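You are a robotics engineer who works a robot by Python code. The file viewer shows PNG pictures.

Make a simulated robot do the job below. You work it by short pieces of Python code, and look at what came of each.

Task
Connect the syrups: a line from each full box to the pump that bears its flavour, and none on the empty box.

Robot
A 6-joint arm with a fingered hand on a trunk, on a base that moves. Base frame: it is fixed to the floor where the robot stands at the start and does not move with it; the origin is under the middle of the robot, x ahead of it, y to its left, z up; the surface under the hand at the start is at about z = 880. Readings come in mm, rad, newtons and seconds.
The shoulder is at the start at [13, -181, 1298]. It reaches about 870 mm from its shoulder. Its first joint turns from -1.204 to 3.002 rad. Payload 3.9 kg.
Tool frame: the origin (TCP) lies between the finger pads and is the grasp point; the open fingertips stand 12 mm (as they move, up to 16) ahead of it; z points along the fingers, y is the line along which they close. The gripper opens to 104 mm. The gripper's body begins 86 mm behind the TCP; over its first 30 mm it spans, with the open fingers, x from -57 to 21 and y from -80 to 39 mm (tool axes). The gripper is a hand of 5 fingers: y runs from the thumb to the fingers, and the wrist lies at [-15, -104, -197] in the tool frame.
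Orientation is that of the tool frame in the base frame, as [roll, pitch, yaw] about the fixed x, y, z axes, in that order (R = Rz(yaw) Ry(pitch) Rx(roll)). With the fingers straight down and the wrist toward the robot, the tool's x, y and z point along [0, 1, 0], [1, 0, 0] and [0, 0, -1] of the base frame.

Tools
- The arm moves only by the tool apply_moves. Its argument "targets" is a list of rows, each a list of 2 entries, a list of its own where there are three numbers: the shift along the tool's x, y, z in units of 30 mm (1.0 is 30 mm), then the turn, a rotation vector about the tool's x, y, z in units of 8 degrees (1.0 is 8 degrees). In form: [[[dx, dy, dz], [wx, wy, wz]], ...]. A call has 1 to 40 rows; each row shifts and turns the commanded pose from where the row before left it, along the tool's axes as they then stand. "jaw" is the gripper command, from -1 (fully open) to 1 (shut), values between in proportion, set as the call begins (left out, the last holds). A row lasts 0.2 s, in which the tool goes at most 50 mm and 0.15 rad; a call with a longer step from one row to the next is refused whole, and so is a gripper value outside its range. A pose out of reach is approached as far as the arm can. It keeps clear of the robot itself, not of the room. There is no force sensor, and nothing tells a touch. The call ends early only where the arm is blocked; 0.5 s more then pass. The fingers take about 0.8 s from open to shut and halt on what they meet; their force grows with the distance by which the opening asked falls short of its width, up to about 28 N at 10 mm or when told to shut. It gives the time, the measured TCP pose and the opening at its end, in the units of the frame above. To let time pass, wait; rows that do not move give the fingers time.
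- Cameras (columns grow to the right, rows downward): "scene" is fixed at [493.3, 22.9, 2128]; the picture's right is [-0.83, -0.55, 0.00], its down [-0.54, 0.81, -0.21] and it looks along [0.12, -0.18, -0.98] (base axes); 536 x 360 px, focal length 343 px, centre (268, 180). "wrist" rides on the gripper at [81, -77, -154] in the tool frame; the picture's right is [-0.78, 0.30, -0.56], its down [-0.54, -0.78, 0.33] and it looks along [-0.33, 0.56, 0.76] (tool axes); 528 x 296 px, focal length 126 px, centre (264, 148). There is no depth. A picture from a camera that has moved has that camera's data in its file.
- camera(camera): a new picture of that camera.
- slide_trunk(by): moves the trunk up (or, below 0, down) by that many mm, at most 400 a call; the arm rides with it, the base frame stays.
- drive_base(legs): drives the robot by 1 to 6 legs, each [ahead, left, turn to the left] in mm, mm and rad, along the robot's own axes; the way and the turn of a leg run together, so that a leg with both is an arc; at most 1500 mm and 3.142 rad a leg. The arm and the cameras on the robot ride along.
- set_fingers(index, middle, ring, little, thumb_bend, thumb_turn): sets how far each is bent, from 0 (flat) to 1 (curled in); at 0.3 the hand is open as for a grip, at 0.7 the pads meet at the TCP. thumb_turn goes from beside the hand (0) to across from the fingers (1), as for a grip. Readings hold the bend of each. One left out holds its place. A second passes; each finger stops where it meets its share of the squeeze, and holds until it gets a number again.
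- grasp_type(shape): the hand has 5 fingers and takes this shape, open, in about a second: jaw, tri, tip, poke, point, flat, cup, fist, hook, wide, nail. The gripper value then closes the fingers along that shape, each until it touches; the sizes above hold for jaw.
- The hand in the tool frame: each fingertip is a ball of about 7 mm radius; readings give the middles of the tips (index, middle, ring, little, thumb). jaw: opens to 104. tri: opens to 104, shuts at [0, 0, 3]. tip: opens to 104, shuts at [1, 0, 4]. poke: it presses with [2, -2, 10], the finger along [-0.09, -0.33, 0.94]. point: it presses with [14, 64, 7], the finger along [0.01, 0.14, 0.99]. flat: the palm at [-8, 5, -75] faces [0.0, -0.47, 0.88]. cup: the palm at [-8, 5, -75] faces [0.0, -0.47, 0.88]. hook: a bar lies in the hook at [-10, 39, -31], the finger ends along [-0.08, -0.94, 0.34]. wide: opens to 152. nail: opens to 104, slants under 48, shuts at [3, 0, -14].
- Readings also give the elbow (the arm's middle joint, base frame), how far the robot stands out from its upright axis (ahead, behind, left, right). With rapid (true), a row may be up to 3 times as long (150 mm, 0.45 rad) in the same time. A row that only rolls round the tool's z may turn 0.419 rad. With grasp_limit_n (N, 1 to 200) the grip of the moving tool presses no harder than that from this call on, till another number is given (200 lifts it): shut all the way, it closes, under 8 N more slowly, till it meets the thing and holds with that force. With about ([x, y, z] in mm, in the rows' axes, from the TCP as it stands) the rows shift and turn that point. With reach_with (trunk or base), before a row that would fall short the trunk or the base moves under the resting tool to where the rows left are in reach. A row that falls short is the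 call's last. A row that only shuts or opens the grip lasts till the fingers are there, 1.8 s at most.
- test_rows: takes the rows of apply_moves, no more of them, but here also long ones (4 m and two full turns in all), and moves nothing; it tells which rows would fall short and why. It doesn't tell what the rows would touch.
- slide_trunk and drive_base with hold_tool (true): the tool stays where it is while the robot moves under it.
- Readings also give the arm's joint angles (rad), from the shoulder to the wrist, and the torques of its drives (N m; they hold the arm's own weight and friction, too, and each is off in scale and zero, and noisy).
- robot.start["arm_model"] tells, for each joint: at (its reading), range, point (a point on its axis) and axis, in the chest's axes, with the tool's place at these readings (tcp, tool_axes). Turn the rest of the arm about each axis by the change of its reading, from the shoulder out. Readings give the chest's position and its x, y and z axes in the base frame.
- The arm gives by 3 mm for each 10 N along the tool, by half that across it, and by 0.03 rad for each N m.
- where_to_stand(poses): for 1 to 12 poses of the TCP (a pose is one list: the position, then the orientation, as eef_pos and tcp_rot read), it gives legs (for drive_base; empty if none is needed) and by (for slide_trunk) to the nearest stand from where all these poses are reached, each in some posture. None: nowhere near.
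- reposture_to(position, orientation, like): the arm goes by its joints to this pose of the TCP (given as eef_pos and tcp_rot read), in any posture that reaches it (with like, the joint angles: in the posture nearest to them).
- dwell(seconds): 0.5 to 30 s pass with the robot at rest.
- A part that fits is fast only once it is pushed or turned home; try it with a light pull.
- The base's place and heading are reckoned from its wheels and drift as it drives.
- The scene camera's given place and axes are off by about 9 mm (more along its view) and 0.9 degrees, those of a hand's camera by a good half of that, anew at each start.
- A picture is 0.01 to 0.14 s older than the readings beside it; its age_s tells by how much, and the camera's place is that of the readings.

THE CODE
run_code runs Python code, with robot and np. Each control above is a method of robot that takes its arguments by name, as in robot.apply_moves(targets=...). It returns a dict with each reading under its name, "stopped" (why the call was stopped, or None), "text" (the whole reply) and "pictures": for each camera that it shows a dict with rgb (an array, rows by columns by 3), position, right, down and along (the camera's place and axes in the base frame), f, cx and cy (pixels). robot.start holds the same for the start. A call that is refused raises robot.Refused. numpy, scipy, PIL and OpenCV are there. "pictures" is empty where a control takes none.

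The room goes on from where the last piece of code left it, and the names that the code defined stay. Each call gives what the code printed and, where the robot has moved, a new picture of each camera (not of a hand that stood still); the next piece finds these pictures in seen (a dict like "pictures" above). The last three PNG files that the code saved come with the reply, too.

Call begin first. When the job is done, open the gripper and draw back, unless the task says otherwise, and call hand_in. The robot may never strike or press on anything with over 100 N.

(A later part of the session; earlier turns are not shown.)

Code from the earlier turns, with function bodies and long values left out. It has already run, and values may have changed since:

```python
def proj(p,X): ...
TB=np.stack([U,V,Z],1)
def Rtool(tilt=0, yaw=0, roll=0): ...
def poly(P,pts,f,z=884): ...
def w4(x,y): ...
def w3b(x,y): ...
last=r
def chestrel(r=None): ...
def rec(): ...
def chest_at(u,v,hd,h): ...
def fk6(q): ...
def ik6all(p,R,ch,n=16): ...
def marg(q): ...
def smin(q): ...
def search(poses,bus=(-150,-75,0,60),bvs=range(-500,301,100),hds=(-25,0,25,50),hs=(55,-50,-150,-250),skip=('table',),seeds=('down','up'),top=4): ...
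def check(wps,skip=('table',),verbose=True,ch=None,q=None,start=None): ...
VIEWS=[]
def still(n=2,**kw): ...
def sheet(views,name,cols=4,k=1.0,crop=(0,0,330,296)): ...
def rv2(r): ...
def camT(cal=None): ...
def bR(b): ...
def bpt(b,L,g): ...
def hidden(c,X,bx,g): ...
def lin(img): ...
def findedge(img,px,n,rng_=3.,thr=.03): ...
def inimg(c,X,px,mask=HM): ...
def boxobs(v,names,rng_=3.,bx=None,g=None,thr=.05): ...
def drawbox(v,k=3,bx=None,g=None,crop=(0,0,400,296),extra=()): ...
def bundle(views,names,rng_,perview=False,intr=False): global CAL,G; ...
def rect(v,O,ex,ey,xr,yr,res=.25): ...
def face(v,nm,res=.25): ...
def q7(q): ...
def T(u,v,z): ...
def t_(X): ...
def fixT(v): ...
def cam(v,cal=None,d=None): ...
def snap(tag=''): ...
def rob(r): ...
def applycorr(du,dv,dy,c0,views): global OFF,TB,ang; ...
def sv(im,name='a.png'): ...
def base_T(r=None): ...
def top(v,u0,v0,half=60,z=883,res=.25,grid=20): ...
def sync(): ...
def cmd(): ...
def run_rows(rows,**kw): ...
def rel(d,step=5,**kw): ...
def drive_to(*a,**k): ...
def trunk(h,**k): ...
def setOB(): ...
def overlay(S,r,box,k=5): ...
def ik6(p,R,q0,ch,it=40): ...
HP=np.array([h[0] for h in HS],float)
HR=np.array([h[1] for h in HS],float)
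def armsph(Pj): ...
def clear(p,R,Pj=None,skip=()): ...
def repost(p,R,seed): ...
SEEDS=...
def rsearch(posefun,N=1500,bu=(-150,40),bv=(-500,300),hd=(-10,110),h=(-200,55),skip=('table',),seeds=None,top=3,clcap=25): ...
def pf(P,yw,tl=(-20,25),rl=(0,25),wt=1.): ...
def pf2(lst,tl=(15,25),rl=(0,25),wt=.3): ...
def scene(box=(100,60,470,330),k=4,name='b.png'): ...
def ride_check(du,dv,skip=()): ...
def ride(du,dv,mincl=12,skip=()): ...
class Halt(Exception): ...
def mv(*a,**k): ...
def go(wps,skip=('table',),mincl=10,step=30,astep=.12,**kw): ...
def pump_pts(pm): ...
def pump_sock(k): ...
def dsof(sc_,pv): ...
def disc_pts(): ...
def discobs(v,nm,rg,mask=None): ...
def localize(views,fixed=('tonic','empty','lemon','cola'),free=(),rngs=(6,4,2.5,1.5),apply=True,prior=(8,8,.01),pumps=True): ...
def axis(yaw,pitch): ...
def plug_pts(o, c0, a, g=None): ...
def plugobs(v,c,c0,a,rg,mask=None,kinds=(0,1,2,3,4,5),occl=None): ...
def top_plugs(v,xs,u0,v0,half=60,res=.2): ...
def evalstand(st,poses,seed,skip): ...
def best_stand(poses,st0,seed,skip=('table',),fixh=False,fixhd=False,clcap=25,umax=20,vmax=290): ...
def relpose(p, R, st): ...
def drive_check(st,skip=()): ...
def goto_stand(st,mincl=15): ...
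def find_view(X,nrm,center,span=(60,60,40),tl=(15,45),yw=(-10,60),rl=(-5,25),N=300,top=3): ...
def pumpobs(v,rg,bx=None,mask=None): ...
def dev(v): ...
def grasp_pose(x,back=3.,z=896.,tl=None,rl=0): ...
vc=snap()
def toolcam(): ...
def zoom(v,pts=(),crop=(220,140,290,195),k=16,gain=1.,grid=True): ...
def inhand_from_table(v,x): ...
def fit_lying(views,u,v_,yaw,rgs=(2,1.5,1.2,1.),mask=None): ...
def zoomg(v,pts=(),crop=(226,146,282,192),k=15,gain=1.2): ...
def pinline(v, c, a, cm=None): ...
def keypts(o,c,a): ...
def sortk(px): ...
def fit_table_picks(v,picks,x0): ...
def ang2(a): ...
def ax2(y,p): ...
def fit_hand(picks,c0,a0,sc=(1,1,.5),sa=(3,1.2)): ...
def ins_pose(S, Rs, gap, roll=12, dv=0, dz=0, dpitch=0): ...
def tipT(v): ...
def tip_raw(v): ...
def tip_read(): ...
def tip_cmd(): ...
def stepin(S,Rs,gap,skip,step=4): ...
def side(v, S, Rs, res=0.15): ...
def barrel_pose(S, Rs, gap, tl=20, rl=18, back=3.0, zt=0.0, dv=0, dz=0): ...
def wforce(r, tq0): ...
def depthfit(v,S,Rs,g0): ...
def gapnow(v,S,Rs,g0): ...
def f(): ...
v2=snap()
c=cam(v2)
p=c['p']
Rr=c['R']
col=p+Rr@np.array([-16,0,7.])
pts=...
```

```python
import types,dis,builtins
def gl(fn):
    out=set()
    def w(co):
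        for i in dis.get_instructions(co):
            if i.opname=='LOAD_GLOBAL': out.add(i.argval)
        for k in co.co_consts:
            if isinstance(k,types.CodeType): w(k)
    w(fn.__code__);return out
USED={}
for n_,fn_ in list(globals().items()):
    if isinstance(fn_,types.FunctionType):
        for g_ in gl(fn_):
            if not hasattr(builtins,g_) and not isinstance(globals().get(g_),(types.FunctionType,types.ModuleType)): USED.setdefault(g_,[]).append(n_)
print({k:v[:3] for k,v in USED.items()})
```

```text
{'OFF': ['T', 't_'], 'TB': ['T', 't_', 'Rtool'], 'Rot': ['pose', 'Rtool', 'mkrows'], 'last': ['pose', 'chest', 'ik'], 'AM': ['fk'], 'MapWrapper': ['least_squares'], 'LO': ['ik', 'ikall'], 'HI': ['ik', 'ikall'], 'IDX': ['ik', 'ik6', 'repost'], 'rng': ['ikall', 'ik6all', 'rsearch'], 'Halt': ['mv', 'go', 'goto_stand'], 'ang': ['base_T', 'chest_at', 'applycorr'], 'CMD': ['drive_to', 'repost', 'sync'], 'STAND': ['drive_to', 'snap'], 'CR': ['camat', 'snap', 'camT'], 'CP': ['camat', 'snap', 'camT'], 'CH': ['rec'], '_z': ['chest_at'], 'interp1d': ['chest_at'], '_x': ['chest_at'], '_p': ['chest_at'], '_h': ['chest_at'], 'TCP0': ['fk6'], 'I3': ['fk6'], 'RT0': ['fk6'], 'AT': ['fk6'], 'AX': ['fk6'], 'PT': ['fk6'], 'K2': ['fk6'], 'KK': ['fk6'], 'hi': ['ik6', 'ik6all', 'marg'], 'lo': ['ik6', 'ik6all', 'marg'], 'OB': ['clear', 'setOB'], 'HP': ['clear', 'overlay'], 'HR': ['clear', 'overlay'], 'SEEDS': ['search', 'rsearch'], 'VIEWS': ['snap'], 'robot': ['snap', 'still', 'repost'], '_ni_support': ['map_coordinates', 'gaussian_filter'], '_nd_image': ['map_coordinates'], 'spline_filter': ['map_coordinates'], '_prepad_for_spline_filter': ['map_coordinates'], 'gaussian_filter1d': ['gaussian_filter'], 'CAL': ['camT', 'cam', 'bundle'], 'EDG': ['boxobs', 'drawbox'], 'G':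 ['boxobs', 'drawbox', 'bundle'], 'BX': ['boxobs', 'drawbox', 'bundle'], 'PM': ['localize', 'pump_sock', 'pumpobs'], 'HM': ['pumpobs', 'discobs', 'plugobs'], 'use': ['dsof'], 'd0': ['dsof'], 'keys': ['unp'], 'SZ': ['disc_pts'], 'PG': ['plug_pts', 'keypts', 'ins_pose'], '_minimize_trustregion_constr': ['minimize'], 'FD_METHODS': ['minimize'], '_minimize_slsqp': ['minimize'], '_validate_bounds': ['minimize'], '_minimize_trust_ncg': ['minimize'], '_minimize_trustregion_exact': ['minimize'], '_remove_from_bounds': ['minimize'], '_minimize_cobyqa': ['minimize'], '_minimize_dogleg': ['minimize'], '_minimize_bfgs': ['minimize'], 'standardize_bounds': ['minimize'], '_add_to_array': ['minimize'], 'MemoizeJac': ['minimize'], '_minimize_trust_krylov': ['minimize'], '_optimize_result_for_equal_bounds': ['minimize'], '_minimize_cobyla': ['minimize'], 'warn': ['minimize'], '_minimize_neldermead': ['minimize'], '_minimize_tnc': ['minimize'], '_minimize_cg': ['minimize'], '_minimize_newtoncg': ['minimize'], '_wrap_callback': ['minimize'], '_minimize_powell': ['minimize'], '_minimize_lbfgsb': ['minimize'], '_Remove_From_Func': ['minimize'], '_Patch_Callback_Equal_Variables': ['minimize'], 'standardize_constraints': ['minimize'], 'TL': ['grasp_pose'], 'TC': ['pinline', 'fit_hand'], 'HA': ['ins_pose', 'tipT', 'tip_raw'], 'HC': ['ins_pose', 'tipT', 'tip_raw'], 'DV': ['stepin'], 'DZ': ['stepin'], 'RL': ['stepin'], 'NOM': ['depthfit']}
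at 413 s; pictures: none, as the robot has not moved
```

```python
print(TB)
ang=np.arctan2(TB[1,0],TB[0,0]);print(np.degrees(ang),base_T())
```

```text
[[ 0.9  0.4  0. ]
 [-0.4  0.9  0. ]
 [ 0.   0.   1. ]]
-20.79226809842781 (-56.427670895928976, -15.530542066204406, 54.253003334067884)
at 413 s; pictures: none, as the robot has not moved
```

```python
for yw in (-90,-65,-45):
    print('yaw',yw)
    rsearch(pf((595,-175,893),yw,tl=(8,8.1),rl=(0,2)),N=500,bu=(-120,35),bv=(-400,300),seeds=('upF3',),top=3)
for yw in (86,100,110):
    st_=best_stand([(T(610,-130,990),Rtool(-5,yw,15)),(T(595,-140,897),Rtool(-5,yw,15))],(-133,-253,64,-166),[-0.5, 2.08, 1.21, -1.2, 0.95, -2.35],fixh=True)
```

```text
yaw -90
upF 36
    4 [-1.0, 231.0, 36.0, -148.0] [8.0, 1.0] 0.21 45 (-14, 'pipes', 'w1') [-0.88, 1.91, 0.6, -0.89, 1.8, -0.28]
    -5 [-6.0, 170.0, 41.0, -145.0] [8.0, 1.0] 0.18 43 (-17, 'pipes', 'w2') [-0.63, 1.81, 0.78, -1.06, 1.83, -0.07]
    -6 [9.0, 186.0, 37.0, -154.0] [8.0, 0.0] 0.17 51 (-19, 'pipes', 'w2') [-0.62, 1.85, 0.82, -1.05, 1.83, -0.08]
downF 8
    -4 [-15.0, 178.0, 56.0, -30.0] [8.0, 2.0] 0.21 18 (-12, 'pipes', 'w1') [-0.39, 1.37, 0.43, -1.53, 1.8, -0.2]
    -15 [-52.0, -59.0, 73.0, 35.0] [8.0, 1.0] 0.2 29 (-20, 'pipes', 'w3') [-0.13, 1.19, 0.38, -1.67, 1.8, 0.11]
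    -23 [-91.0, -110.0, 82.0, -52.0] [8.0, 1.0] 0.18 8 (-19, 'pipes', 'w2') [-0.77, 1.4, 0.37, -0.93, 1.82, 0.07]
yaw -65
upF 39
    39 [12.0, 184.0, 25.0, -162.0] [8.0, 2.0] 0.36 101 (1, 'pipes', 'h8') [-0.75, 2.2, 1.05, -0.99, 1.59, -0.33]
    35 [-81.0, -24.0, 43.0, -171.0] [8.0, 1.0] 0.25 84 (-1, 'pipes', 'h8') [-0.9, 2.26, 0.81, -0.73, 1.73, -0.23]
    28 [-83.0, 136.0, 48.0, -138.0] [8.0, 1.0] 0.21 42 (-2, 'pipes', 'h8') [-0.94, 1.9, 0.56, -0.97, 1.71, -0.52]
downF 13
    34 [-7.0, 136.0, 52.0, 9.0] [8.0, 1.0] 0.23 47 (0, 'pipes', 'h8') [-0.2, 1.28, 0.8, -1.93, 1.78, -0.26]
    30 [-43.0, 109.0, 59.0, 47.0] [8.0, 1.0] 0.27 36 (-1, 'pipes', 'h8') [0.03, 1.17, 0.44, -2.17, 1.73, -0.42]
    28 [-53.0, 118.0, 63.0, 37.0] [8.0, 1.0] 0.33 28 (0, 'pipes', 'h8') [-0.16, 1.22, 0.38, -1.96, 1.67, -0.46]
yaw -45
upF 57
    35 [-32.0, -171.0, 56.0, -133.0] [8.0, 2.0] 0.38 108 (-1, 'pipes', 'h8') [-0.77, 2.18, 1.22, -0.92, 1.53, -0.05]
    34 [-63.0, 34.0, 44.0, -182.0] [8.0, 2.0] 0.32 83 (-1, 'pipes', 'h8') [-0.48, 2.02, 1.13, -1.27, 1.69, -0.35]
    34 [-24.0, -160.0, 50.0, -143.0] [8.0, 2.0] 0.24 122 (-1, 'pipes', 'h8') [-0.8, 2.33, 1.24, -0.83, 1.51, -0.08]
downF 10
    31 [-76.0, -220.0, 88.0, 41.0] [8.0, 2.0] 0.32 40 (-1, 'pipes', 'h8') [-0.36, 1.25, 0.62, -1.71, 1.68, -0.18]
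    27 [26.0, 26.0, 51.0, -1.0] [8.0, 2.0] 0.15 62 (-1, 'pipes', 'h8') [-0.23, 1.27, 1.31, -2.0, 1.85, -0.1]
    25 [-37.0, -399.0, 106.0, 42.0] [8.0, 1.0] 0.26 29 (-2, 'pipes', 'h8') [-0.24, 1.21, 0.39, -1.7, 1.75, -0.11]
stand [-180. -232.   59. -166.] E 0.0 m 0.35 sv 75 (10, 'lemon', 'w1') [-0.6, 2.21, 0.8, -0.92, 1.1, -2.6] [-0.68, 2.14, 0.96, -1.01, 0.91, -2.47]
stand [-133. -254.   61. -166.] E 0.0 m 0.38 sv 75 (8, 'lemon', 'w1') [-0.35, 2.12, 1.09, -1.15, 1.07, -2.62] [-0.44, 2.02, 1.21, -1.28, 0.91, -2.48]
stand [ -95. -274.   61. -166.] E 0.0 m 0.35 sv 75 (1, 'lemon', 'h8') [-0.25, 2.1, 1.26, -1.21, 1.04, -2.65] [-0.35, 2.0, 1.37, -1.37, 0.89, -2.5]
at 413 s; pictures: none, as the robot has not moved
```

```python
LD=[(T(618,-105,1000),Rtool(22,90,14)),(T(618,-110,945),Rtool(22,90,14)),(T(590,-125,920),Rtool(22,95,18)),(T(552,-165,899),Rtool(20,100,24))]
st=best_stand(LD,(-133,-233,56,-166),[-0.5, 2.08, 1.21, -1.2, 0.95, -2.35],fixh=True)
st2=best_stand(LD,(-133,-233,54.25,-166),[-0.5, 2.08, 1.21, -1.2, 0.95, -2.35],fixh=True,fixhd=True)
print(base_T())
```

```text
stand [-132. -244.   51. -166.] E 0.0 m 0.35 sv 67 (12, 'p1', 'h1') [-0.48, 2.22, 1.17, -0.69, 0.71, -2.47] [-0.45, 1.96, 1.31, -0.83, 0.77, -2.65]
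stand [-145. -280.   54. -166.] E 0.0 m 0.35 sv 67 (12, 'p1', 'h1') [-0.52, 2.22, 1.08, -0.65, 0.73, -2.47] [-0.48, 1.97, 1.25, -0.79, 0.77, -2.65]
(-56.427670895928976, -15.530542066204406, 54.253003334067884)
at 413 s; pictures: none, as the robot has not moved
```

```python
go([(T(655,-50,1005),Rtool(5,85,14)),LD[0]],step=12,skip=('table',),mincl=8)
print(last['fingertips']);scene((200,90,380,220),7)
```

```text
check ok False margin 0.42 sv 0 (-53, 'lemon', 'elbow', [637.0, -78.0, 1002.0]) q [0.55, 1.75, 1.66, -1.51, 1.51, -1.97] elbow [ 429. -186. 1087.]
Traceback (most recent call last):
  File "code122", line 1, in <module>
    go([(T(655,-50,1005),Rtool(5,85,14)),LD[0]],step=12,skip=('table',),mincl=8)
    ~~^^^^^^^^^^^^^^^^^^^^^^^^^^^^^^^^^^^^^^^^^^^^^^^^^^^^^^^^^^^^^^^^^^^^^^^^^^
  File "code69", line 10, in go
    if not ok or cl[0]<mincl or sm<12: raise Halt('own check')
                                       ^^^^^^^^^^^^^^^^^^^^^^^
Halt: own check
at 413 s; pictures: none, as the robot has not moved
```

```python
print(ride_check(-72,-100))
r=ride(-72,-100)
v2=sync();print(last['fingertips'],t_(cmd()[0]));scene((200,90,380,220),7)
```

```text
(8, 'p1', 'h12')
ride clearance (8, 'p1', 'h12')
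NOT MOVED
[[1.6, 7.7, 5.1], [-9.6, -1.9, -58.1], [-25.4, -4.9, -66.4], [-37.0, -5.1, -71.2], [0.0, -9.7, 3.4]] [689.9  -4.  999.1]
at 413 s; pictures: b.png
```

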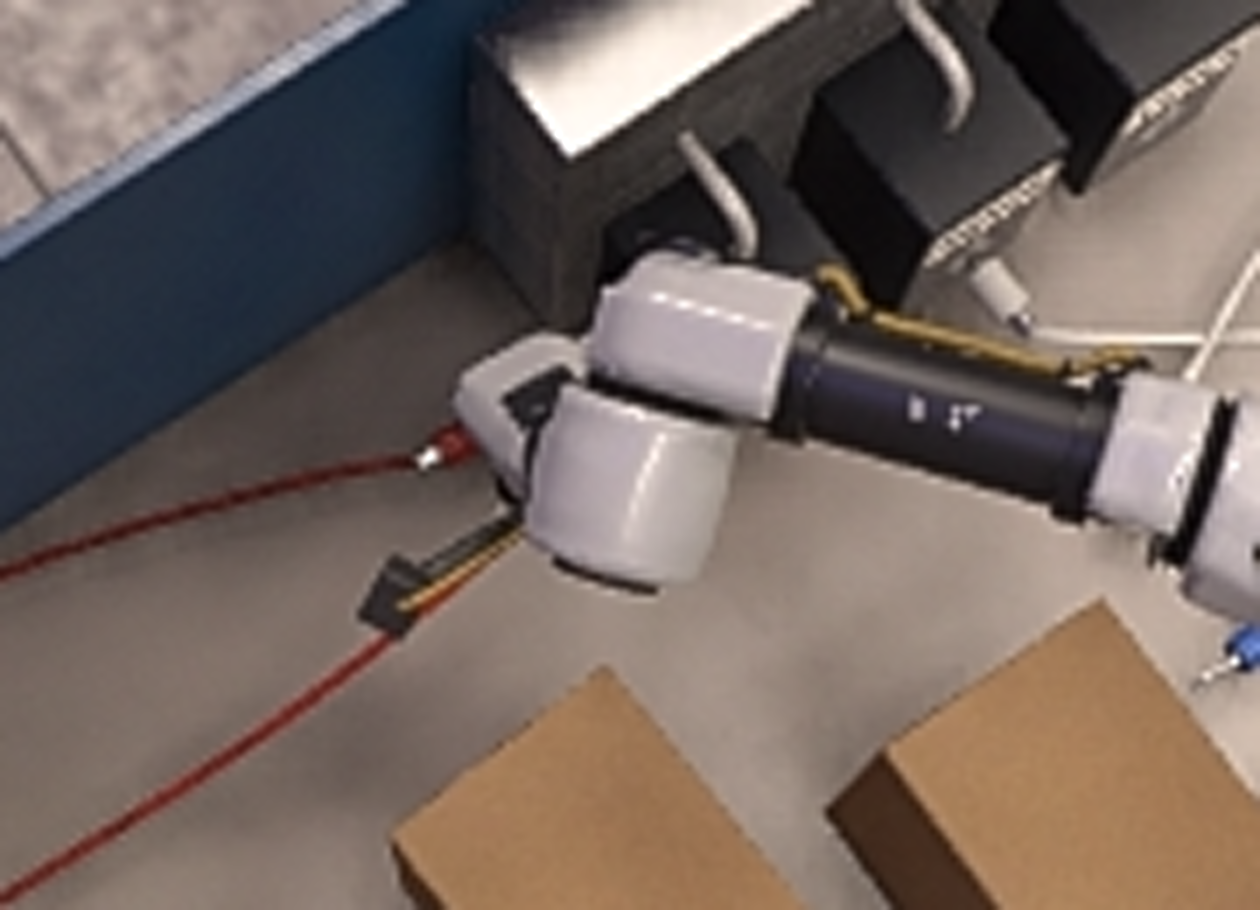

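```python
print(ride_check(-80,-90));print(np.c_[HP,HR].round())
r=ride(-80,-90)
v2=sync();print(last['fingertips'],t_(cmd()[0]));scene((200,90,380,220),7)
```

```text
(17, 'p1', 'h12')
[[ -32.   20.  -55.   28.]
 [  -3.   20.  -55.   26.]
 [ -30.  -10.  -90.   30.]
 [  -5.  -10.  -90.   28.]
 [ -15.  -40. -120.   36.]
 [   2.  -52.  -72.   24.]
 [ -15.  -70. -153.   36.]
 [ -15.  -88. -176.   40.]
 [  87.  -85. -165.   23.]
 [  50.  -78. -160.   10.]
 [   3.  -35.  -30.   13.]
 [   5.   35.  -25.   13.]
 [ -11.   35.  -25.   13.]]
ride clearance (17, 'p1', 'h12')
t 418.7 stopped None T [610.9 -95.4 999.8] w 0.0 q [-0.211, 2.065, 0.0, 1.199, -1.382, 1.169, -2.314] elbowT [ 319.1 -283.7 1270.6]
base [-135.5 -102.2   54.1]
[[1.6, 7.7, 5.1], [-9.6, -1.9, -58.1], [-25.4, -4.9, -66.4], [-37.0, -5.1, -71.2], [0.7, -10.0, 3.7]] [ 610.3  -95.5 1000. ]
at 419 s; pictures: scene, wrist, b.png
```

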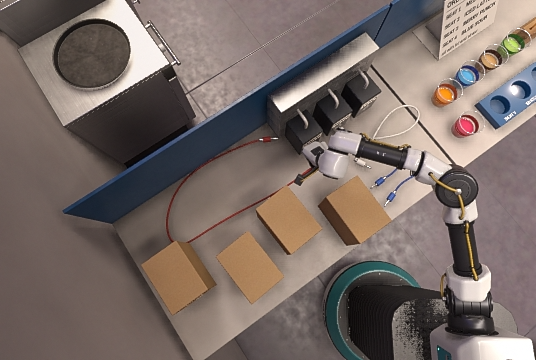

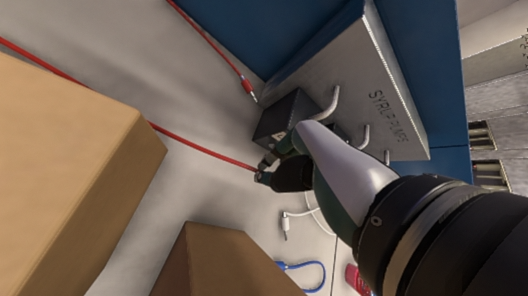

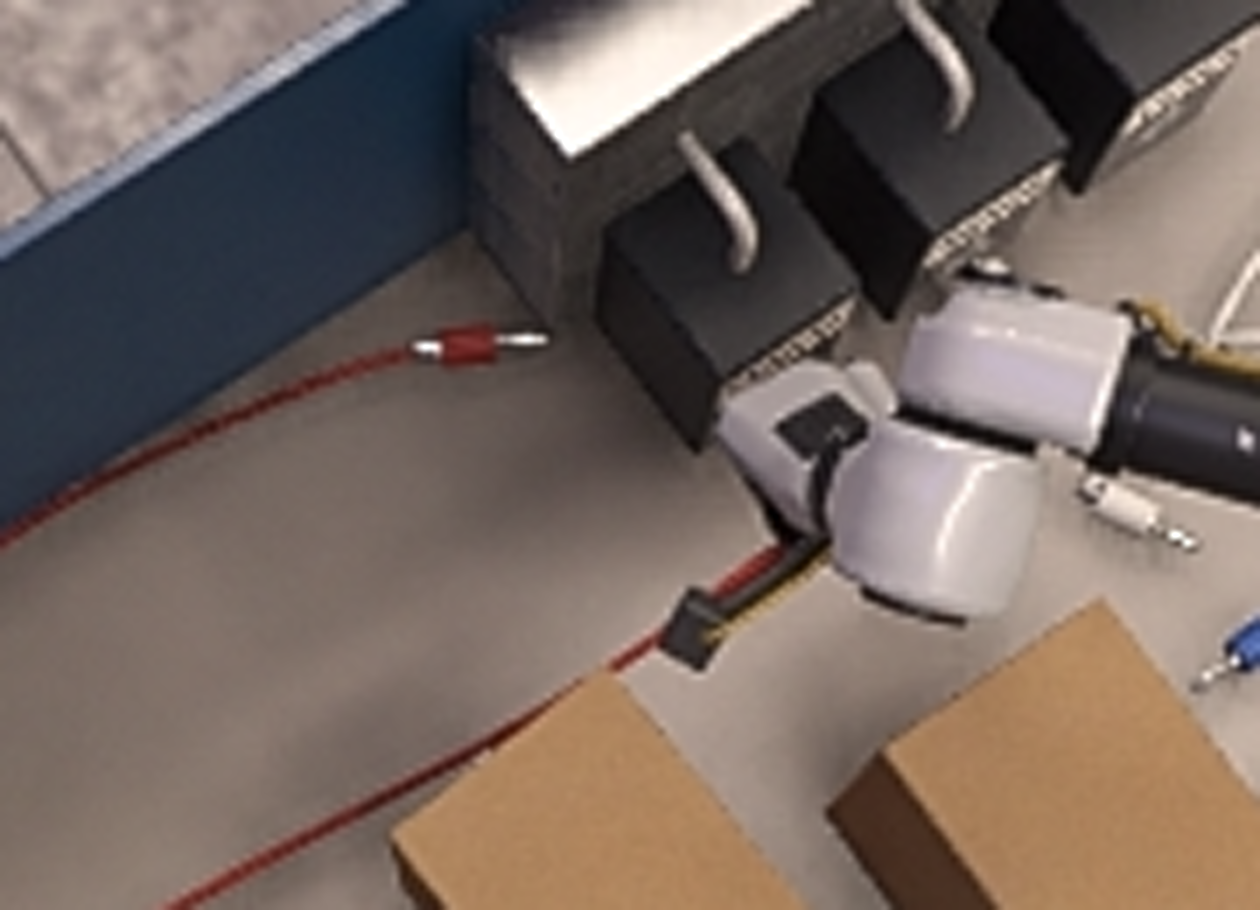

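```python
ch_=chest_at(-145,-280,54.2,-166);q_,e_,Pj_=ik6(*cmd(),last['joint angles'],ch_);print(np.round(q_,2),e_,marg(q_),clear(*cmd(),Pj_))
r=drive_to(-145,-280,hold_tool=True);v2=sync()
go([LD[0]],step=10,mincl=8)
v2=snap();print(last['fingertips']);scene((230,90,410,220),7);sv(zoom(v2,crop=(200,130,330,215),k=8,gain=1.5,grid=False),'a.png')
```

```text
[-0.7  2.5  0.8 -0.8  1.1 -2.4] 0.24099599834007035 0.05100012445247426 (27, 'p1', 'h12')
t 423.4 stopped None T [608.8 -93.3 999. ] w 0.0 q [-0.763, 2.538, 0.0, 0.827, -0.754, 1.07, -2.36] elbowT [ 312.4 -275.  1279.8]
base [-143.7 -282.    54. ]
check ok True margin 0.08 sv 81 (17, 'p1', 'h11', [618.0, -105.0, 1000.0]) q [-0.55, 2.23, 1.08, -0.64, 0.71, -2.47] elbow [ 328. -381. 1271.]
t 425.3 stopped None T [ 618.4 -106.1 1000.3] w 0.0 q [-0.539, 2.236, 0.0, 1.089, -0.656, 0.716, -2.45] elbowT [ 326.3 -384.1 1273.9]
   dev [ 0.4 -1.1  0.3] tq [18.89, 14.11, -0.4, -3.69, 0.68, -0.51, -0.03]
[[1.6, 7.7, 5.1], [-9.6, -1.9, -58.1], [-25.4, -4.9, -66.4], [-37.0, -5.1, -71.2], [0.7, -10.0, 3.7]]
at 426 s; pictures: scene, wrist, b.png, a.png
```

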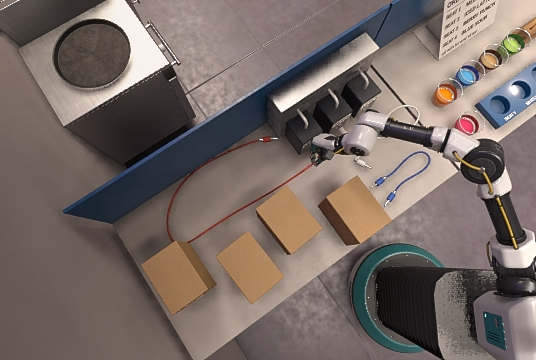

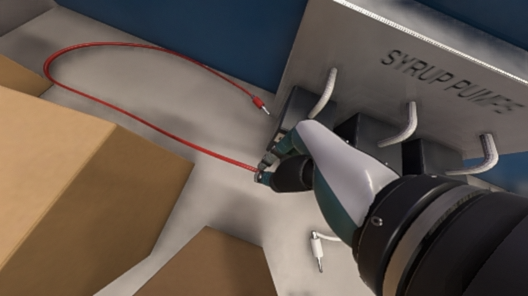

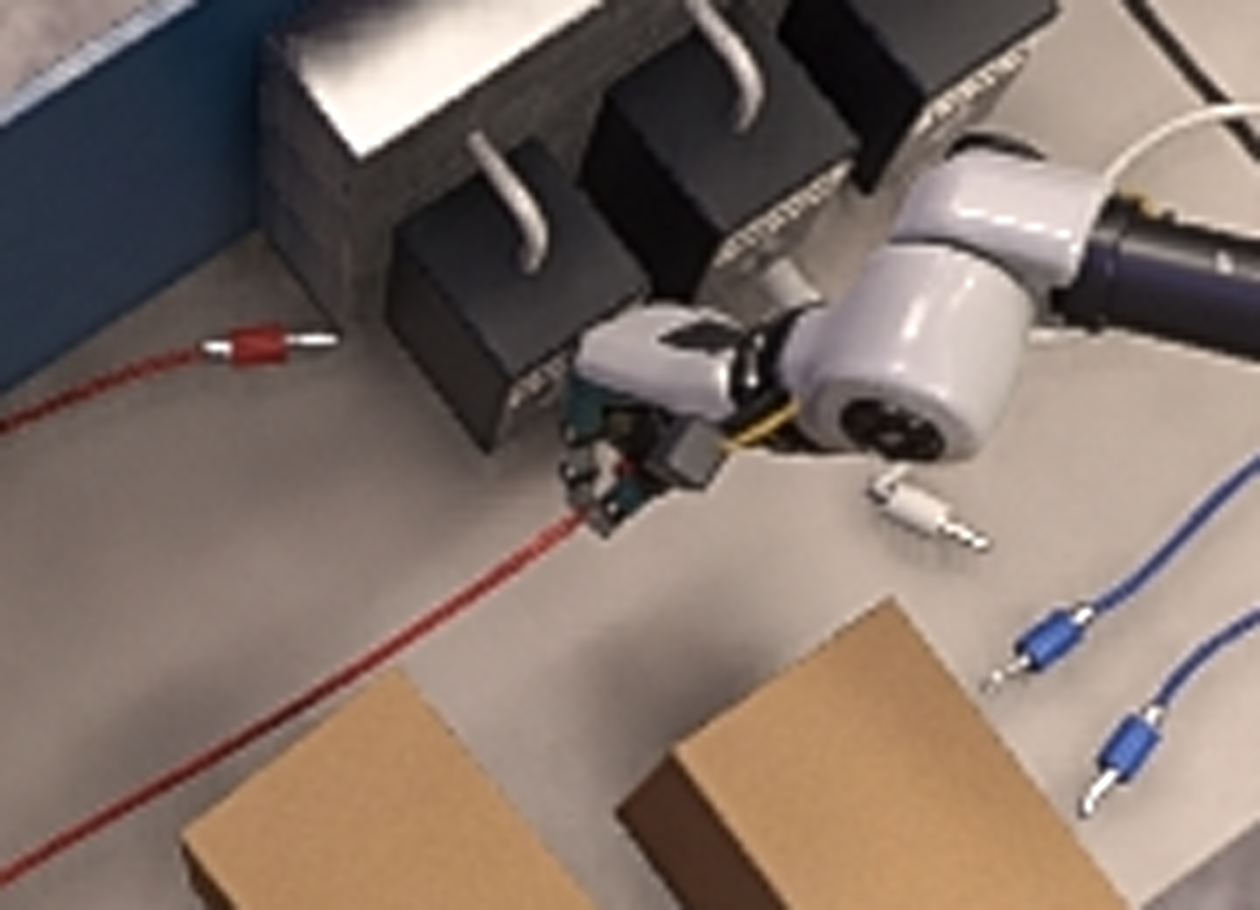

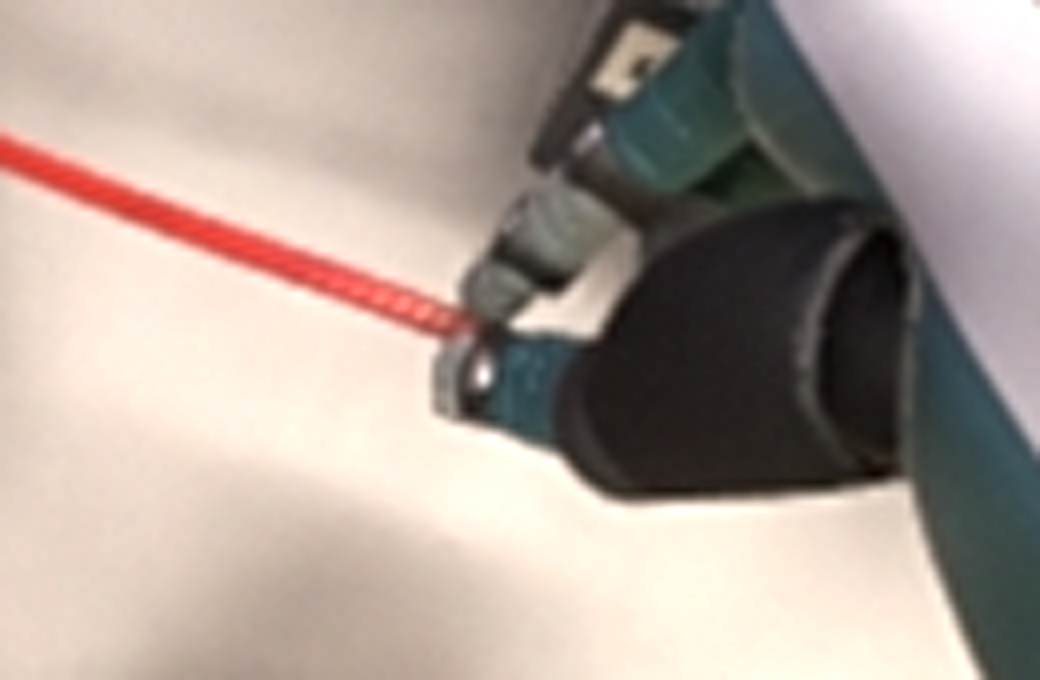

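```python
go(LD[1:3],step=6,mincl=5)
va=snap();print(last['fingertips'])
go(LD[3:],step=6,mincl=5)
vb=snap();print(last['fingertips'])
sv(np.concatenate([zoom(v,crop=(200,130,330,215),k=7,gain=1.5,grid=False) for v in (va,vb)],0),'a.png');scene((260,110,400,210),8)
```

```text
check ok True margin 0.35 sv 72 (12, 'p1', 'h0', [618.0, -107.0, 982.0]) q [-0.62, 2.12, 1.18, -0.61, 0.62, -2.6] elbow [ 338. -402. 1238.]
t 430.0 stopped None T [ 589.8 -125.6  919.9] w 0.0 q [-0.602, 2.128, 0.0, 1.199, -0.651, 0.613, -2.562] elbowT [ 334.2 -406.8 1242.3]
   dev [-0.2 -0.6 -0.1] tq [16.89, 15.05, -0.57, -3.26, 0.82, -0.43, 0.0]
[[1.6, 7.7, 5.1], [-9.6, -1.9, -58.1], [-25.4, -4.9, -66.4], [-37.0, -5.1, -71.2], [0.7, -10.0, 3.7]]
check ok True margin 0.35 sv 69 (19, 'lemon', 'h5', [552.0, -165.0, 899.0]) q [-0.52, 2.0, 1.25, -0.76, 0.75, -2.65] elbow [ 335. -441. 1221.]
t 432.6 stopped None T [ 551.4 -164.8  900.2] w 0.0 q [-0.506, 1.998, 0.0, 1.26, -0.778, 0.754, -2.63] elbowT [ 329.  -441.8 1224.8]
   dev [-0.6  0.2  1.2] tq [13.99, 16.9, -0.44, -2.59, 0.84, -0.23, -0.12]
[[1.6, 7.7, 5.1], [-9.6, -1.9, -58.1], [-25.4, -4.9, -66.4], [-37.0, -5.1, -71.2], [0.7, -10.0, 3.7]]
at 433 s; pictures: scene, wrist, a.png, b.png
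```

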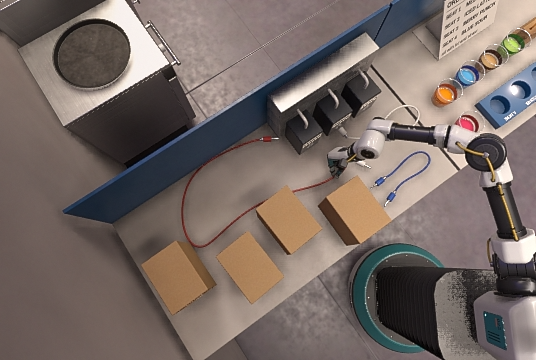

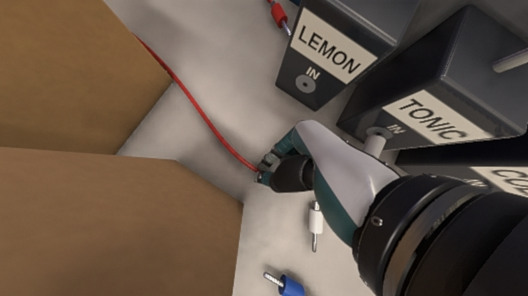

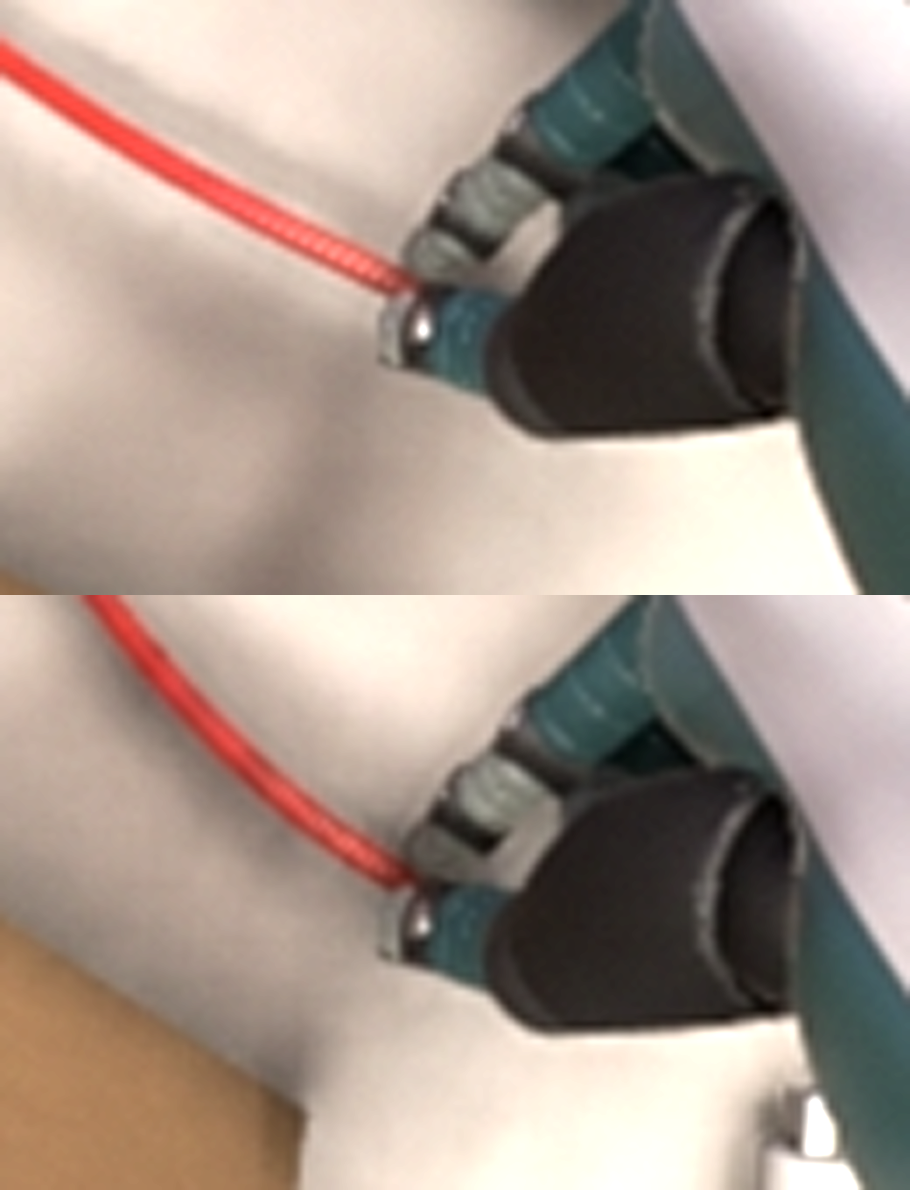

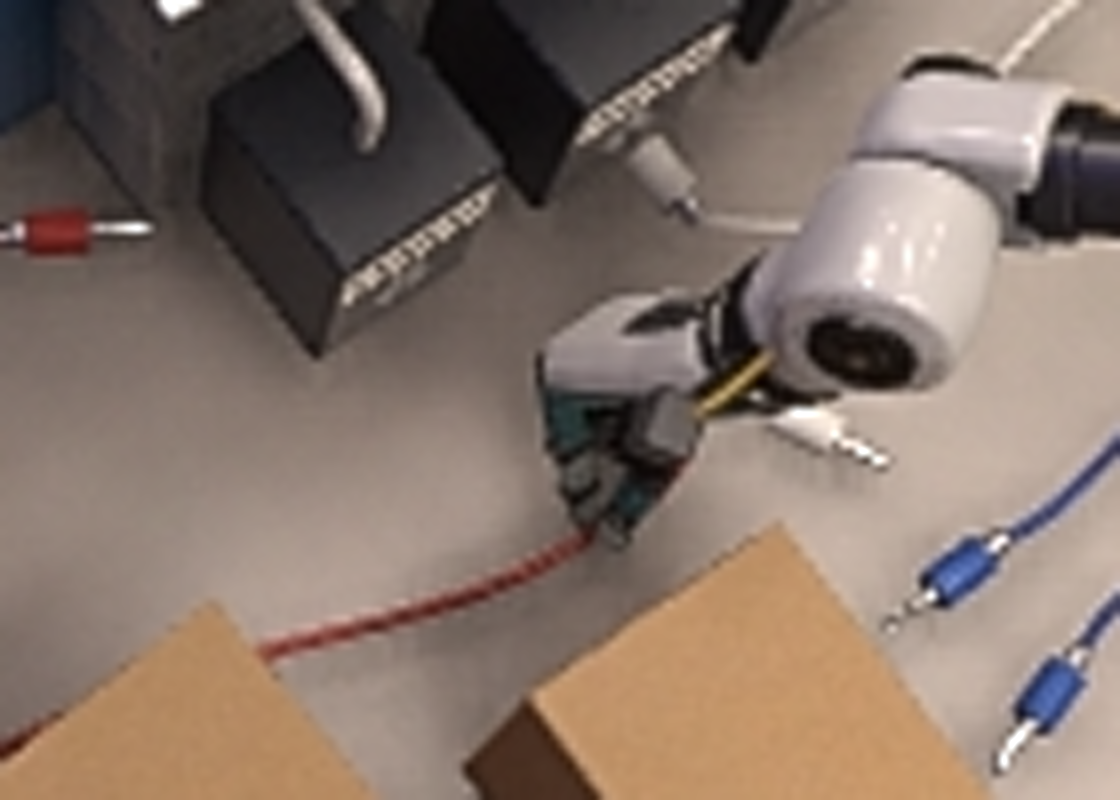

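```python
for yw in (115,125,135,150):
  for (t,r_) in ((10,10),(15,20)):
    print(yw,t,r_,end=' ')
    check([(T(565,-165,901),Rtool(t,yw,r_))],start=cmd())
for yw in (135,150,165):
    best_stand([(T(565,-165,901),Rtool(10,yw,12))],(-30,-560,80,-166),[-0.5,2.0,1.25,-0.8,0.75,-2.7],fixh=True)
```

```text
115 10 10 check ok True margin 0.16 sv 65 (-1, 'lemon', 'h8', [565.0, -165.0, 901.0]) q [-0.46, 2.0, 1.32, -0.98, 0.61, -2.84] elbow [ 331. -444. 1229.]
115 15 20 check ok False margin 0.00 sv 70 (22, 'lemon', 'h5', [555.0, -165.0, 899.0]) q [-0.61, 2.07, 1.17, -0.58, 0.75, -3.0] elbow [ 339. -417. 1227.]
125 10 10 check ok False margin 0.00 sv 63 (-1, 'lemon', 'h8', [565.0, -165.0, 901.0]) q [-0.5, 1.99, 1.28, -0.78, 0.62, -3.0] elbow [ 333. -444. 1223.]
125 15 20 check ok False margin 0.00 sv 70 (20, 'lemon', 'h8', [565.0, -165.0, 901.0]) q [-0.68, 2.09, 1.11, -0.42, 0.8, -3.0] elbow [ 342. -406. 1223.]
135 10 10 check ok False margin 0.00 sv 65 (-1, 'lemon', 'h8', [565.0, -165.0, 901.0]) q [-0.56, 2.01, 1.22, -0.55, 0.65, -3.0] elbow [ 337. -435. 1220.]
135 15 20 check ok False margin 0.00 sv 70 (18, 'lemon', 'h8', [565.0, -165.0, 901.0]) q [-0.76, 2.13, 1.02, -0.26, 0.88, -3.0] elbow [ 346. -389. 1218.]
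150 10 10 check ok False margin 0.00 sv 68 (1, 'lemon', 'h8', [564.0, -165.0, 901.0]) q [-0.72, 2.08, 1.08, -0.19, 0.79, -3.0] elbow [ 344. -407. 1215.]
150 15 20 check ok False margin 0.00 sv 70 (16, 'lemon', 'h8', [565.0, -165.0, 901.0]) q [-0.93, 2.2, 0.83, -0.04, 1.06, -3.0] elbow [ 352. -357. 1200.]
stand [   4. -560.   77. -166.] E 0.0 m 0.42 sv 74 (0, 'lemon', 'h8') [-0.44, 2.08, 1.44, -1.08, 0.61, -2.58] [-0.44, 2.08, 1.44, -1.08, 0.61, -2.58]
stand [  20. -531.   77. -166.] E 0.0 m 0.11 sv 62 (1, 'lemon', 'h8') [-0.3, 1.92, 1.5, -1.13, 0.7, -2.89] [-0.3, 1.92, 1.5, -1.13, 0.7, -2.89]
stand [  74. -536.   80. -166.] E 0.0 m 0.00 sv 36 (10, 'lemon', 'h8') [-0.12, 1.75, 1.61, -1.29, 0.86, -3.0] [-0.12, 1.75, 1.61, -1.29, 0.86, -3.0]
at 433 s; pictures: none, as the robot has not moved
```

```python
vv=[v for v in VIEWS if v['stand']==VIEWS[-1]['stand']]
idx=[i for i,v in enumerate(VIEWS) if np.linalg.norm(v['pT']-[558.4,-327.7,1090.3])<6];print(idx)
w_=VIEWS[idx[-1]]
sv(top(w_,-100,-1000,half=900,z=0,res=2,grid=200),'a.png')
print(last.get('stands out') , [k for k in last if 'out' in k])
for k in last:
    if 'out' in k: print(k,last[k])
```

```text
[120]
[546.0, 311.0, 284.0, 649.0] ["joints allow a turn about the tool's z of", 'stands out']
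joints allow a turn about the tool's z of [1.396, -0.175]
stands out [546.0, 311.0, 284.0, 649.0]
at 433 s; pictures: a.png
```

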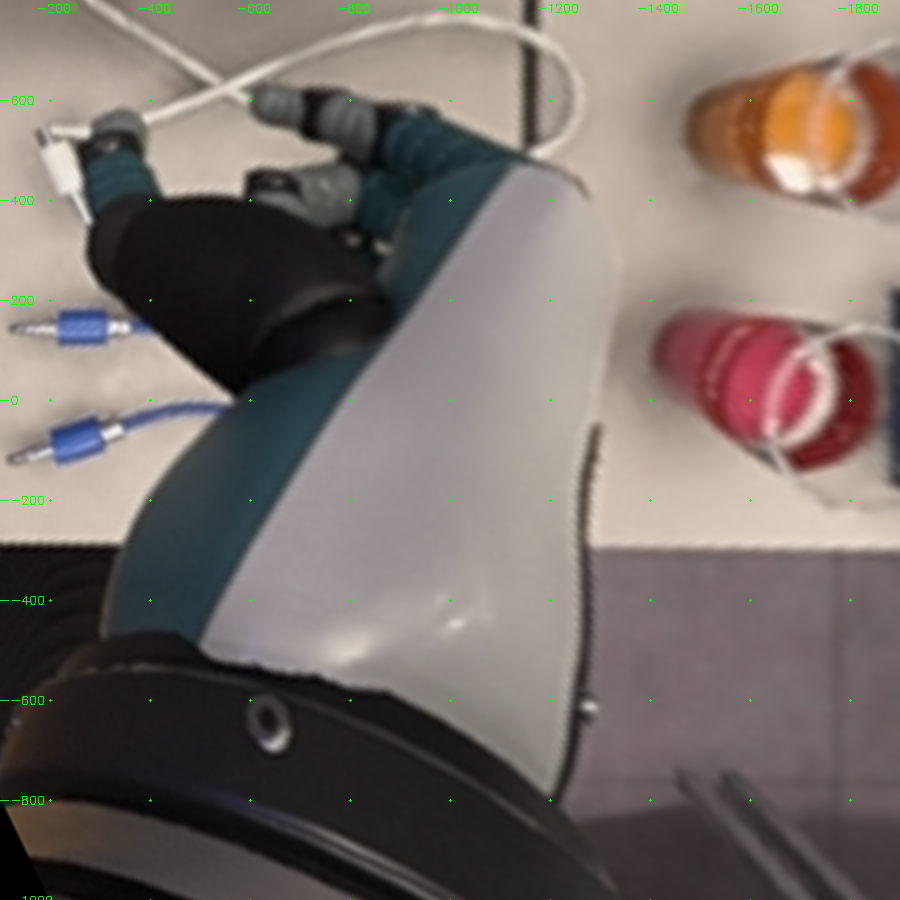

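```python
go([(T(572,-175,903),Rtool(18,108,22))],step=6,mincl=5)
def holdplan(steps):
    q=last['joint angles'];b=base_T();h=57-last['trunk travel left (down, up)'][1]
    for s in steps:
        for s_ in ((s[0],s[1],b[2]),s):
            q,e,Pj=ik6(*cmd(),q,chest_at(*s_,h));print(np.round(s_),np.round(q,2).tolist(),'e %.1f m %.2f sv %d'%(e,marg(q),smin(q)),clear(*cmd(),Pj,('table',)))
        b=s
steps=[(-100,-370,62),(-55,-455,69),(-10,-540,76)]
holdplan(steps)
```

```text
check ok True margin 0.06 sv 70 (27, 'lemon', 'h5', [559.0, -168.0, 900.0]) q [-0.6, 2.03, 1.14, -0.59, 0.78, -2.95] elbow [ 338. -428. 1220.]
t 434.0 stopped None T [ 572.  -175.8  902.5] w 0.0 q [-0.574, 2.025, 0.0, 1.162, -0.627, 0.775, -2.923] elbowT [ 335.2 -433.2 1224.4]
   dev [-0.  -0.8 -0.5] tq [16.06, 16.28, -0.34, -2.82, 0.95, -0.31, 0.02]
[-100. -370.   54.] [-0.68, 2.23, 1.28, -0.49, 0.63, -2.8] e 0.0 m 0.20 sv 83 (41, 'p1', 'h0')
[-100 -370   62] [-0.42, 1.92, 1.29, -0.94, 0.78, -2.58] e 0.0 m 0.42 sv 63 (41, 'p1', 'h0')
[ -55 -455   62] [-0.6, 2.21, 1.37, -0.7, 0.6, -2.49] e 0.0 m 0.36 sv 81 (41, 'p1', 'h0')
[ -55 -455   69] [-0.35, 1.91, 1.38, -1.12, 0.79, -2.3] e 0.0 m 0.65 sv 62 (41, 'p1', 'h0')
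[ -10 -540   69] [-0.61, 2.26, 1.39, -0.76, 0.58, -2.27] e 0.1 m 0.31 sv 83 (41, 'p1', 'h0')
[ -10 -540   76] [-0.38, 1.97, 1.41, -1.16, 0.75, -2.1] e 0.0 m 0.59 sv 69 (41, 'p1', 'h0')
at 434 s; pictures: scene, wrist
```

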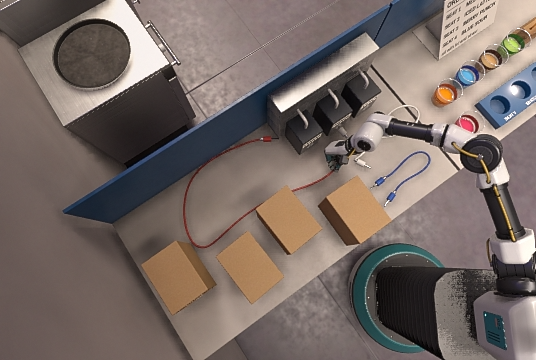

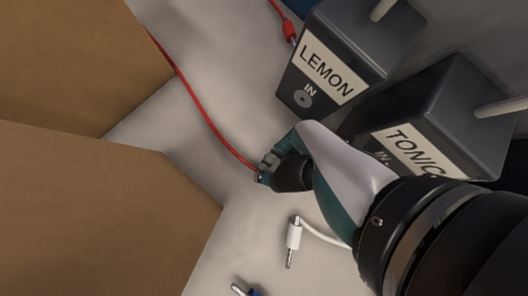

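```python
rel([0,0,8])
for s_ in steps:
    r=drive_to(*s_,hold_tool=True)
    if r['stopped']: raise Halt(r['stopped'])
v2=sync();localize([v2]);print(t_(cmd()[0]),base_T(),last['fingertips'])
for yw in (135,150,160):
    check([(T(575,-180,903),Rtool(15,yw,18))],start=cmd())
```

```text
t 434.8 stopped None T [ 571.3 -175.   910.6] w 0.0 q [-0.552, 2.023, 0.0, 1.161, -0.644, 0.794, -2.913] elbowT [ 334.7 -431.5 1226. ]
   dev [-0.7  0.  -0.4] tq [14.85, 16.23, -0.43, -3.06, 0.9, -0.3, -0.1]
t 439.0 stopped None T [ 571.5 -174.7  910.3] w 0.0 q [-0.365, 1.923, 0.0, 1.306, -1.0, 0.822, -2.539] elbowT [ 389.1 -489.  1220.6]
base [-104.8 -370.3   62.2]
t 442.7 stopped None T [ 571.5 -174.4  910.2] w 0.0 q [-0.297, 1.915, 0.0, 1.417, -1.178, 0.827, -2.246] elbowT [ 449.3 -521.  1221. ]
base [ -52.  -453.2   69.1]
t 446.7 stopped None T [ 572.2 -176.4  910.7] w 0.0 q [-0.351, 1.99, 0.0, 1.436, -1.176, 0.78, -2.063] elbowT [ 489.  -528.1 1237. ]
base [ -10.9 -538.8   76. ]
loc n 95 med 0.14 corr [-0.3 -1.1] yaw -0.01 {}
[ 572.4 -178.4  910.5] (-11.236109978371303, -539.8362743317782, 76.01995049226406) [[1.6, 7.7, 5.1], [-9.6, -1.9, -58.1], [-25.4, -4.9, -66.4], [-37.0, -5.1, -71.2], [0.7, -10.0, 3.7]]
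check ok True margin 0.21 sv 69 (22, 'lemon', 'h8', [575.0, -180.0, 903.0]) q [-0.44, 1.98, 1.35, -0.9, 0.72, -2.8] elbow [ 495. -523. 1227.]
check ok False margin 0.00 sv 69 (11, 'pipes', 'w3', [575.0, -180.0, 903.0]) q [-0.52, 2.02, 1.28, -0.65, 0.75, -3.0] elbow [ 494. -509. 1226.]
check ok False margin 0.00 sv 69 (1, 'pipes', 'w3', [575.0, -180.0, 903.0]) q [-0.6, 2.06, 1.21, -0.46, 0.81, -3.0] elbow [ 491. -493. 1226.]
at 447 s; pictures: scene, wrist
```

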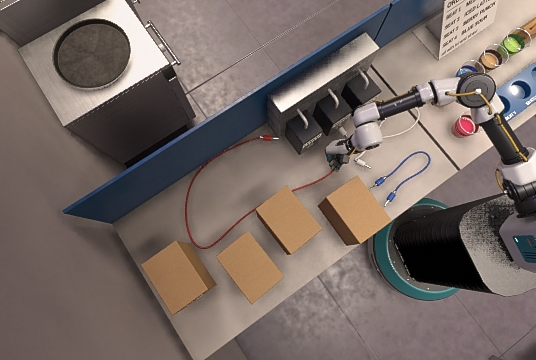

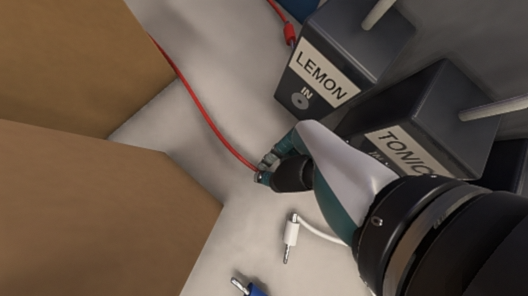

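```python
for P_ in ((575,-180),(580,-195)):
 for (yw,t,r_) in ((143,10,10),(148,12,8),(152,15,5),(143,15,14)):
    print(P_,yw,t,r_,end=' ');check([(T(*P_,899),Rtool(t,yw,r_))],start=cmd())
```

```text
(575, -180) 143 10 10 check ok True margin 0.16 sv 61 (2, 'lemon', 'h8', [575.0, -180.0, 899.0]) q [-0.37, 1.94, 1.43, -1.11, 0.64, -2.84] elbow [ 497. -538. 1221.]
(575, -180) 148 12 8 check ok True margin 0.01 sv 53 (10, 'lemon', 'h8', [574.0, -180.0, 901.0]) q [-0.34, 1.87, 1.42, -1.06, 0.63, -3.0] elbow [ 501. -551. 1205.]
(575, -180) 152 15 5 check ok False margin 0.00 sv 42 (18, 'lemon', 'h8', [574.0, -179.0, 903.0]) q [-0.29, 1.78, 1.42, -1.02, 0.63, -3.0] elbow [ 504. -568. 1182.]
(575, -180) 143 15 14 check ok True margin 0.03 sv 62 (14, 'lemon', 'h8', [575.0, -180.0, 899.0]) q [-0.42, 1.94, 1.37, -0.89, 0.67, -2.98] elbow [ 498. -533. 1216.]
(580, -195) 143 10 10 check ok True margin 0.19 sv 51 (11, 'lemon', 'h8', [578.0, -191.0, 902.0]) q [-0.27, 1.84, 1.44, -1.23, 0.72, -2.82] elbow [ 501. -560. 1202.]
(580, -195) 148 12 8 check ok True margin 0.04 sv 40 (17, 'lemon', 'h8', [578.0, -190.0, 902.0]) q [-0.22, 1.77, 1.43, -1.2, 0.72, -2.96] elbow [ 504. -573. 1181.]
(580, -195) 152 15 5 check ok False margin 0.00 sv 17 (13, 'pipes', 'w3', [580.0, -195.0, 899.0]) q [-0.09, 1.62, 1.41, -1.25, 0.79, -3.0] elbow [ 506. -591. 1141.]
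(580, -195) 143 15 14 check ok True margin 0.05 sv 54 (15, 'pipes', 'w3', [580.0, -195.0, 899.0]) q [-0.34, 1.86, 1.37, -1.01, 0.74, -2.95] elbow [ 502. -553. 1201.]
at 447 s; pictures: none, as the robot has not moved
```

```python
go([(T(579,-190,906),Rtool(16,125,16)),(T(580,-192,898.5),Rtool(14,143,12))],step=6,astep=.08,mincl=10)
va=snap()
still(4,jaw=.6)
vb=snap()
go([(T(580,-192,960),Rtool(14,135,12))],step=10)
vc=snap();sheet([va,vb,vc],'a.png',cols=2,k=2);scene((260,110,400,210),8)
```

```text
check ok True margin 0.09 sv 53 (19, 'lemon', 'h8', [580.0, -191.0, 902.0]) q [-0.32, 1.85, 1.39, -1.07, 0.71, -2.91] elbow [ 502. -555. 1200.]
t 449.5 stopped None T [ 580.4 -191.7  899. ] w 0.0 q [-0.309, 1.857, 0.0, 1.408, -1.087, 0.707, -2.887] elbowT [ 499.9 -555.6 1205.8]
   dev [0.4 0.3 0.5] tq [12.59, 17.54, -0.53, -1.46, 0.76, -0.5, 0.01]
t 451.5 stopped None T [ 580.4 -191.6  899. ] w 18.1 q [-0.309, 1.857, 0.0, 1.407, -1.086, 0.707, -2.887] elbowT [ 499.9 -555.6 1205.8]
check ok True margin 0.17 sv 53 (26, 'p1', 'h0', [580.0, -192.0, 914.0]) q [-0.11, 1.86, 1.43, -1.24, 0.89, -2.65] elbow [ 497. -570. 1214.]
t 453.4 stopped None T [ 579.6 -191.7  958.7] w 23.1 q [-0.113, 1.868, 0.0, 1.442, -1.243, 0.883, -2.625] elbowT [ 496.1 -570.5 1218.7]
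   dev [-0.4  0.3 -1.3] tq [12.31, 19.6, -0.39, -1.79, 0.78, -0.59, -0.05]
Traceback (most recent call last):
  File "code132", line 6, in <module>
    vc=snap();sheet([va,vb,vc],'a.png',cols=2,k=2);scene((260,110,400,210),8)
              ~~~~~^^^^^^^^^^^^^^^^^^^^^^^^^^^^^^^
  File "code23", line 18, in sheet
    ims=[cv2.resize(v[crop[1]:crop[3],crop[0]:crop[2]],None,fx=k,fy=k,interpolation=cv2.INTER_CUBIC) for v in views]
                    ~^^^^^^^^^^^^^^^^^^^^^^^^^^^^^^^^^
KeyError: (slice(0, 296, None), slice(0, 330, None))
at 453 s; pictures: scene, wrist
```

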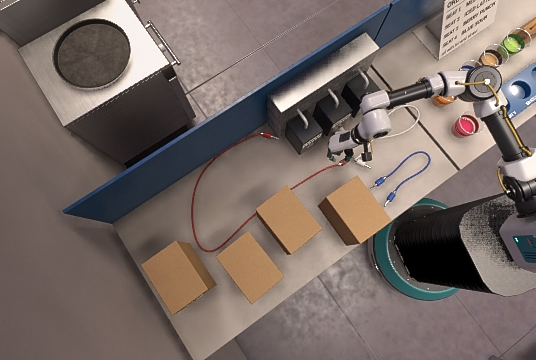

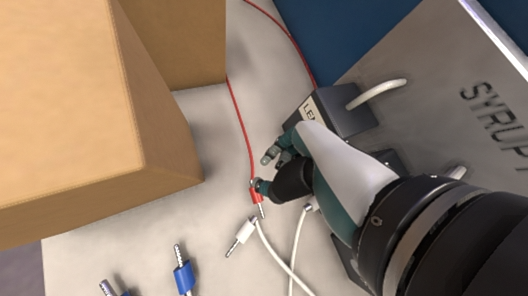

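```python
sheet([v['rgb'] for v in (va,vb,vc)],'a.png',cols=2,k=2);scene((260,110,400,210),8);sv(top(vc,570,-220,half=120,res=.3,z=888),'c.png')
```

```text
at 453 s; pictures: a.png, b.png, c.png
```

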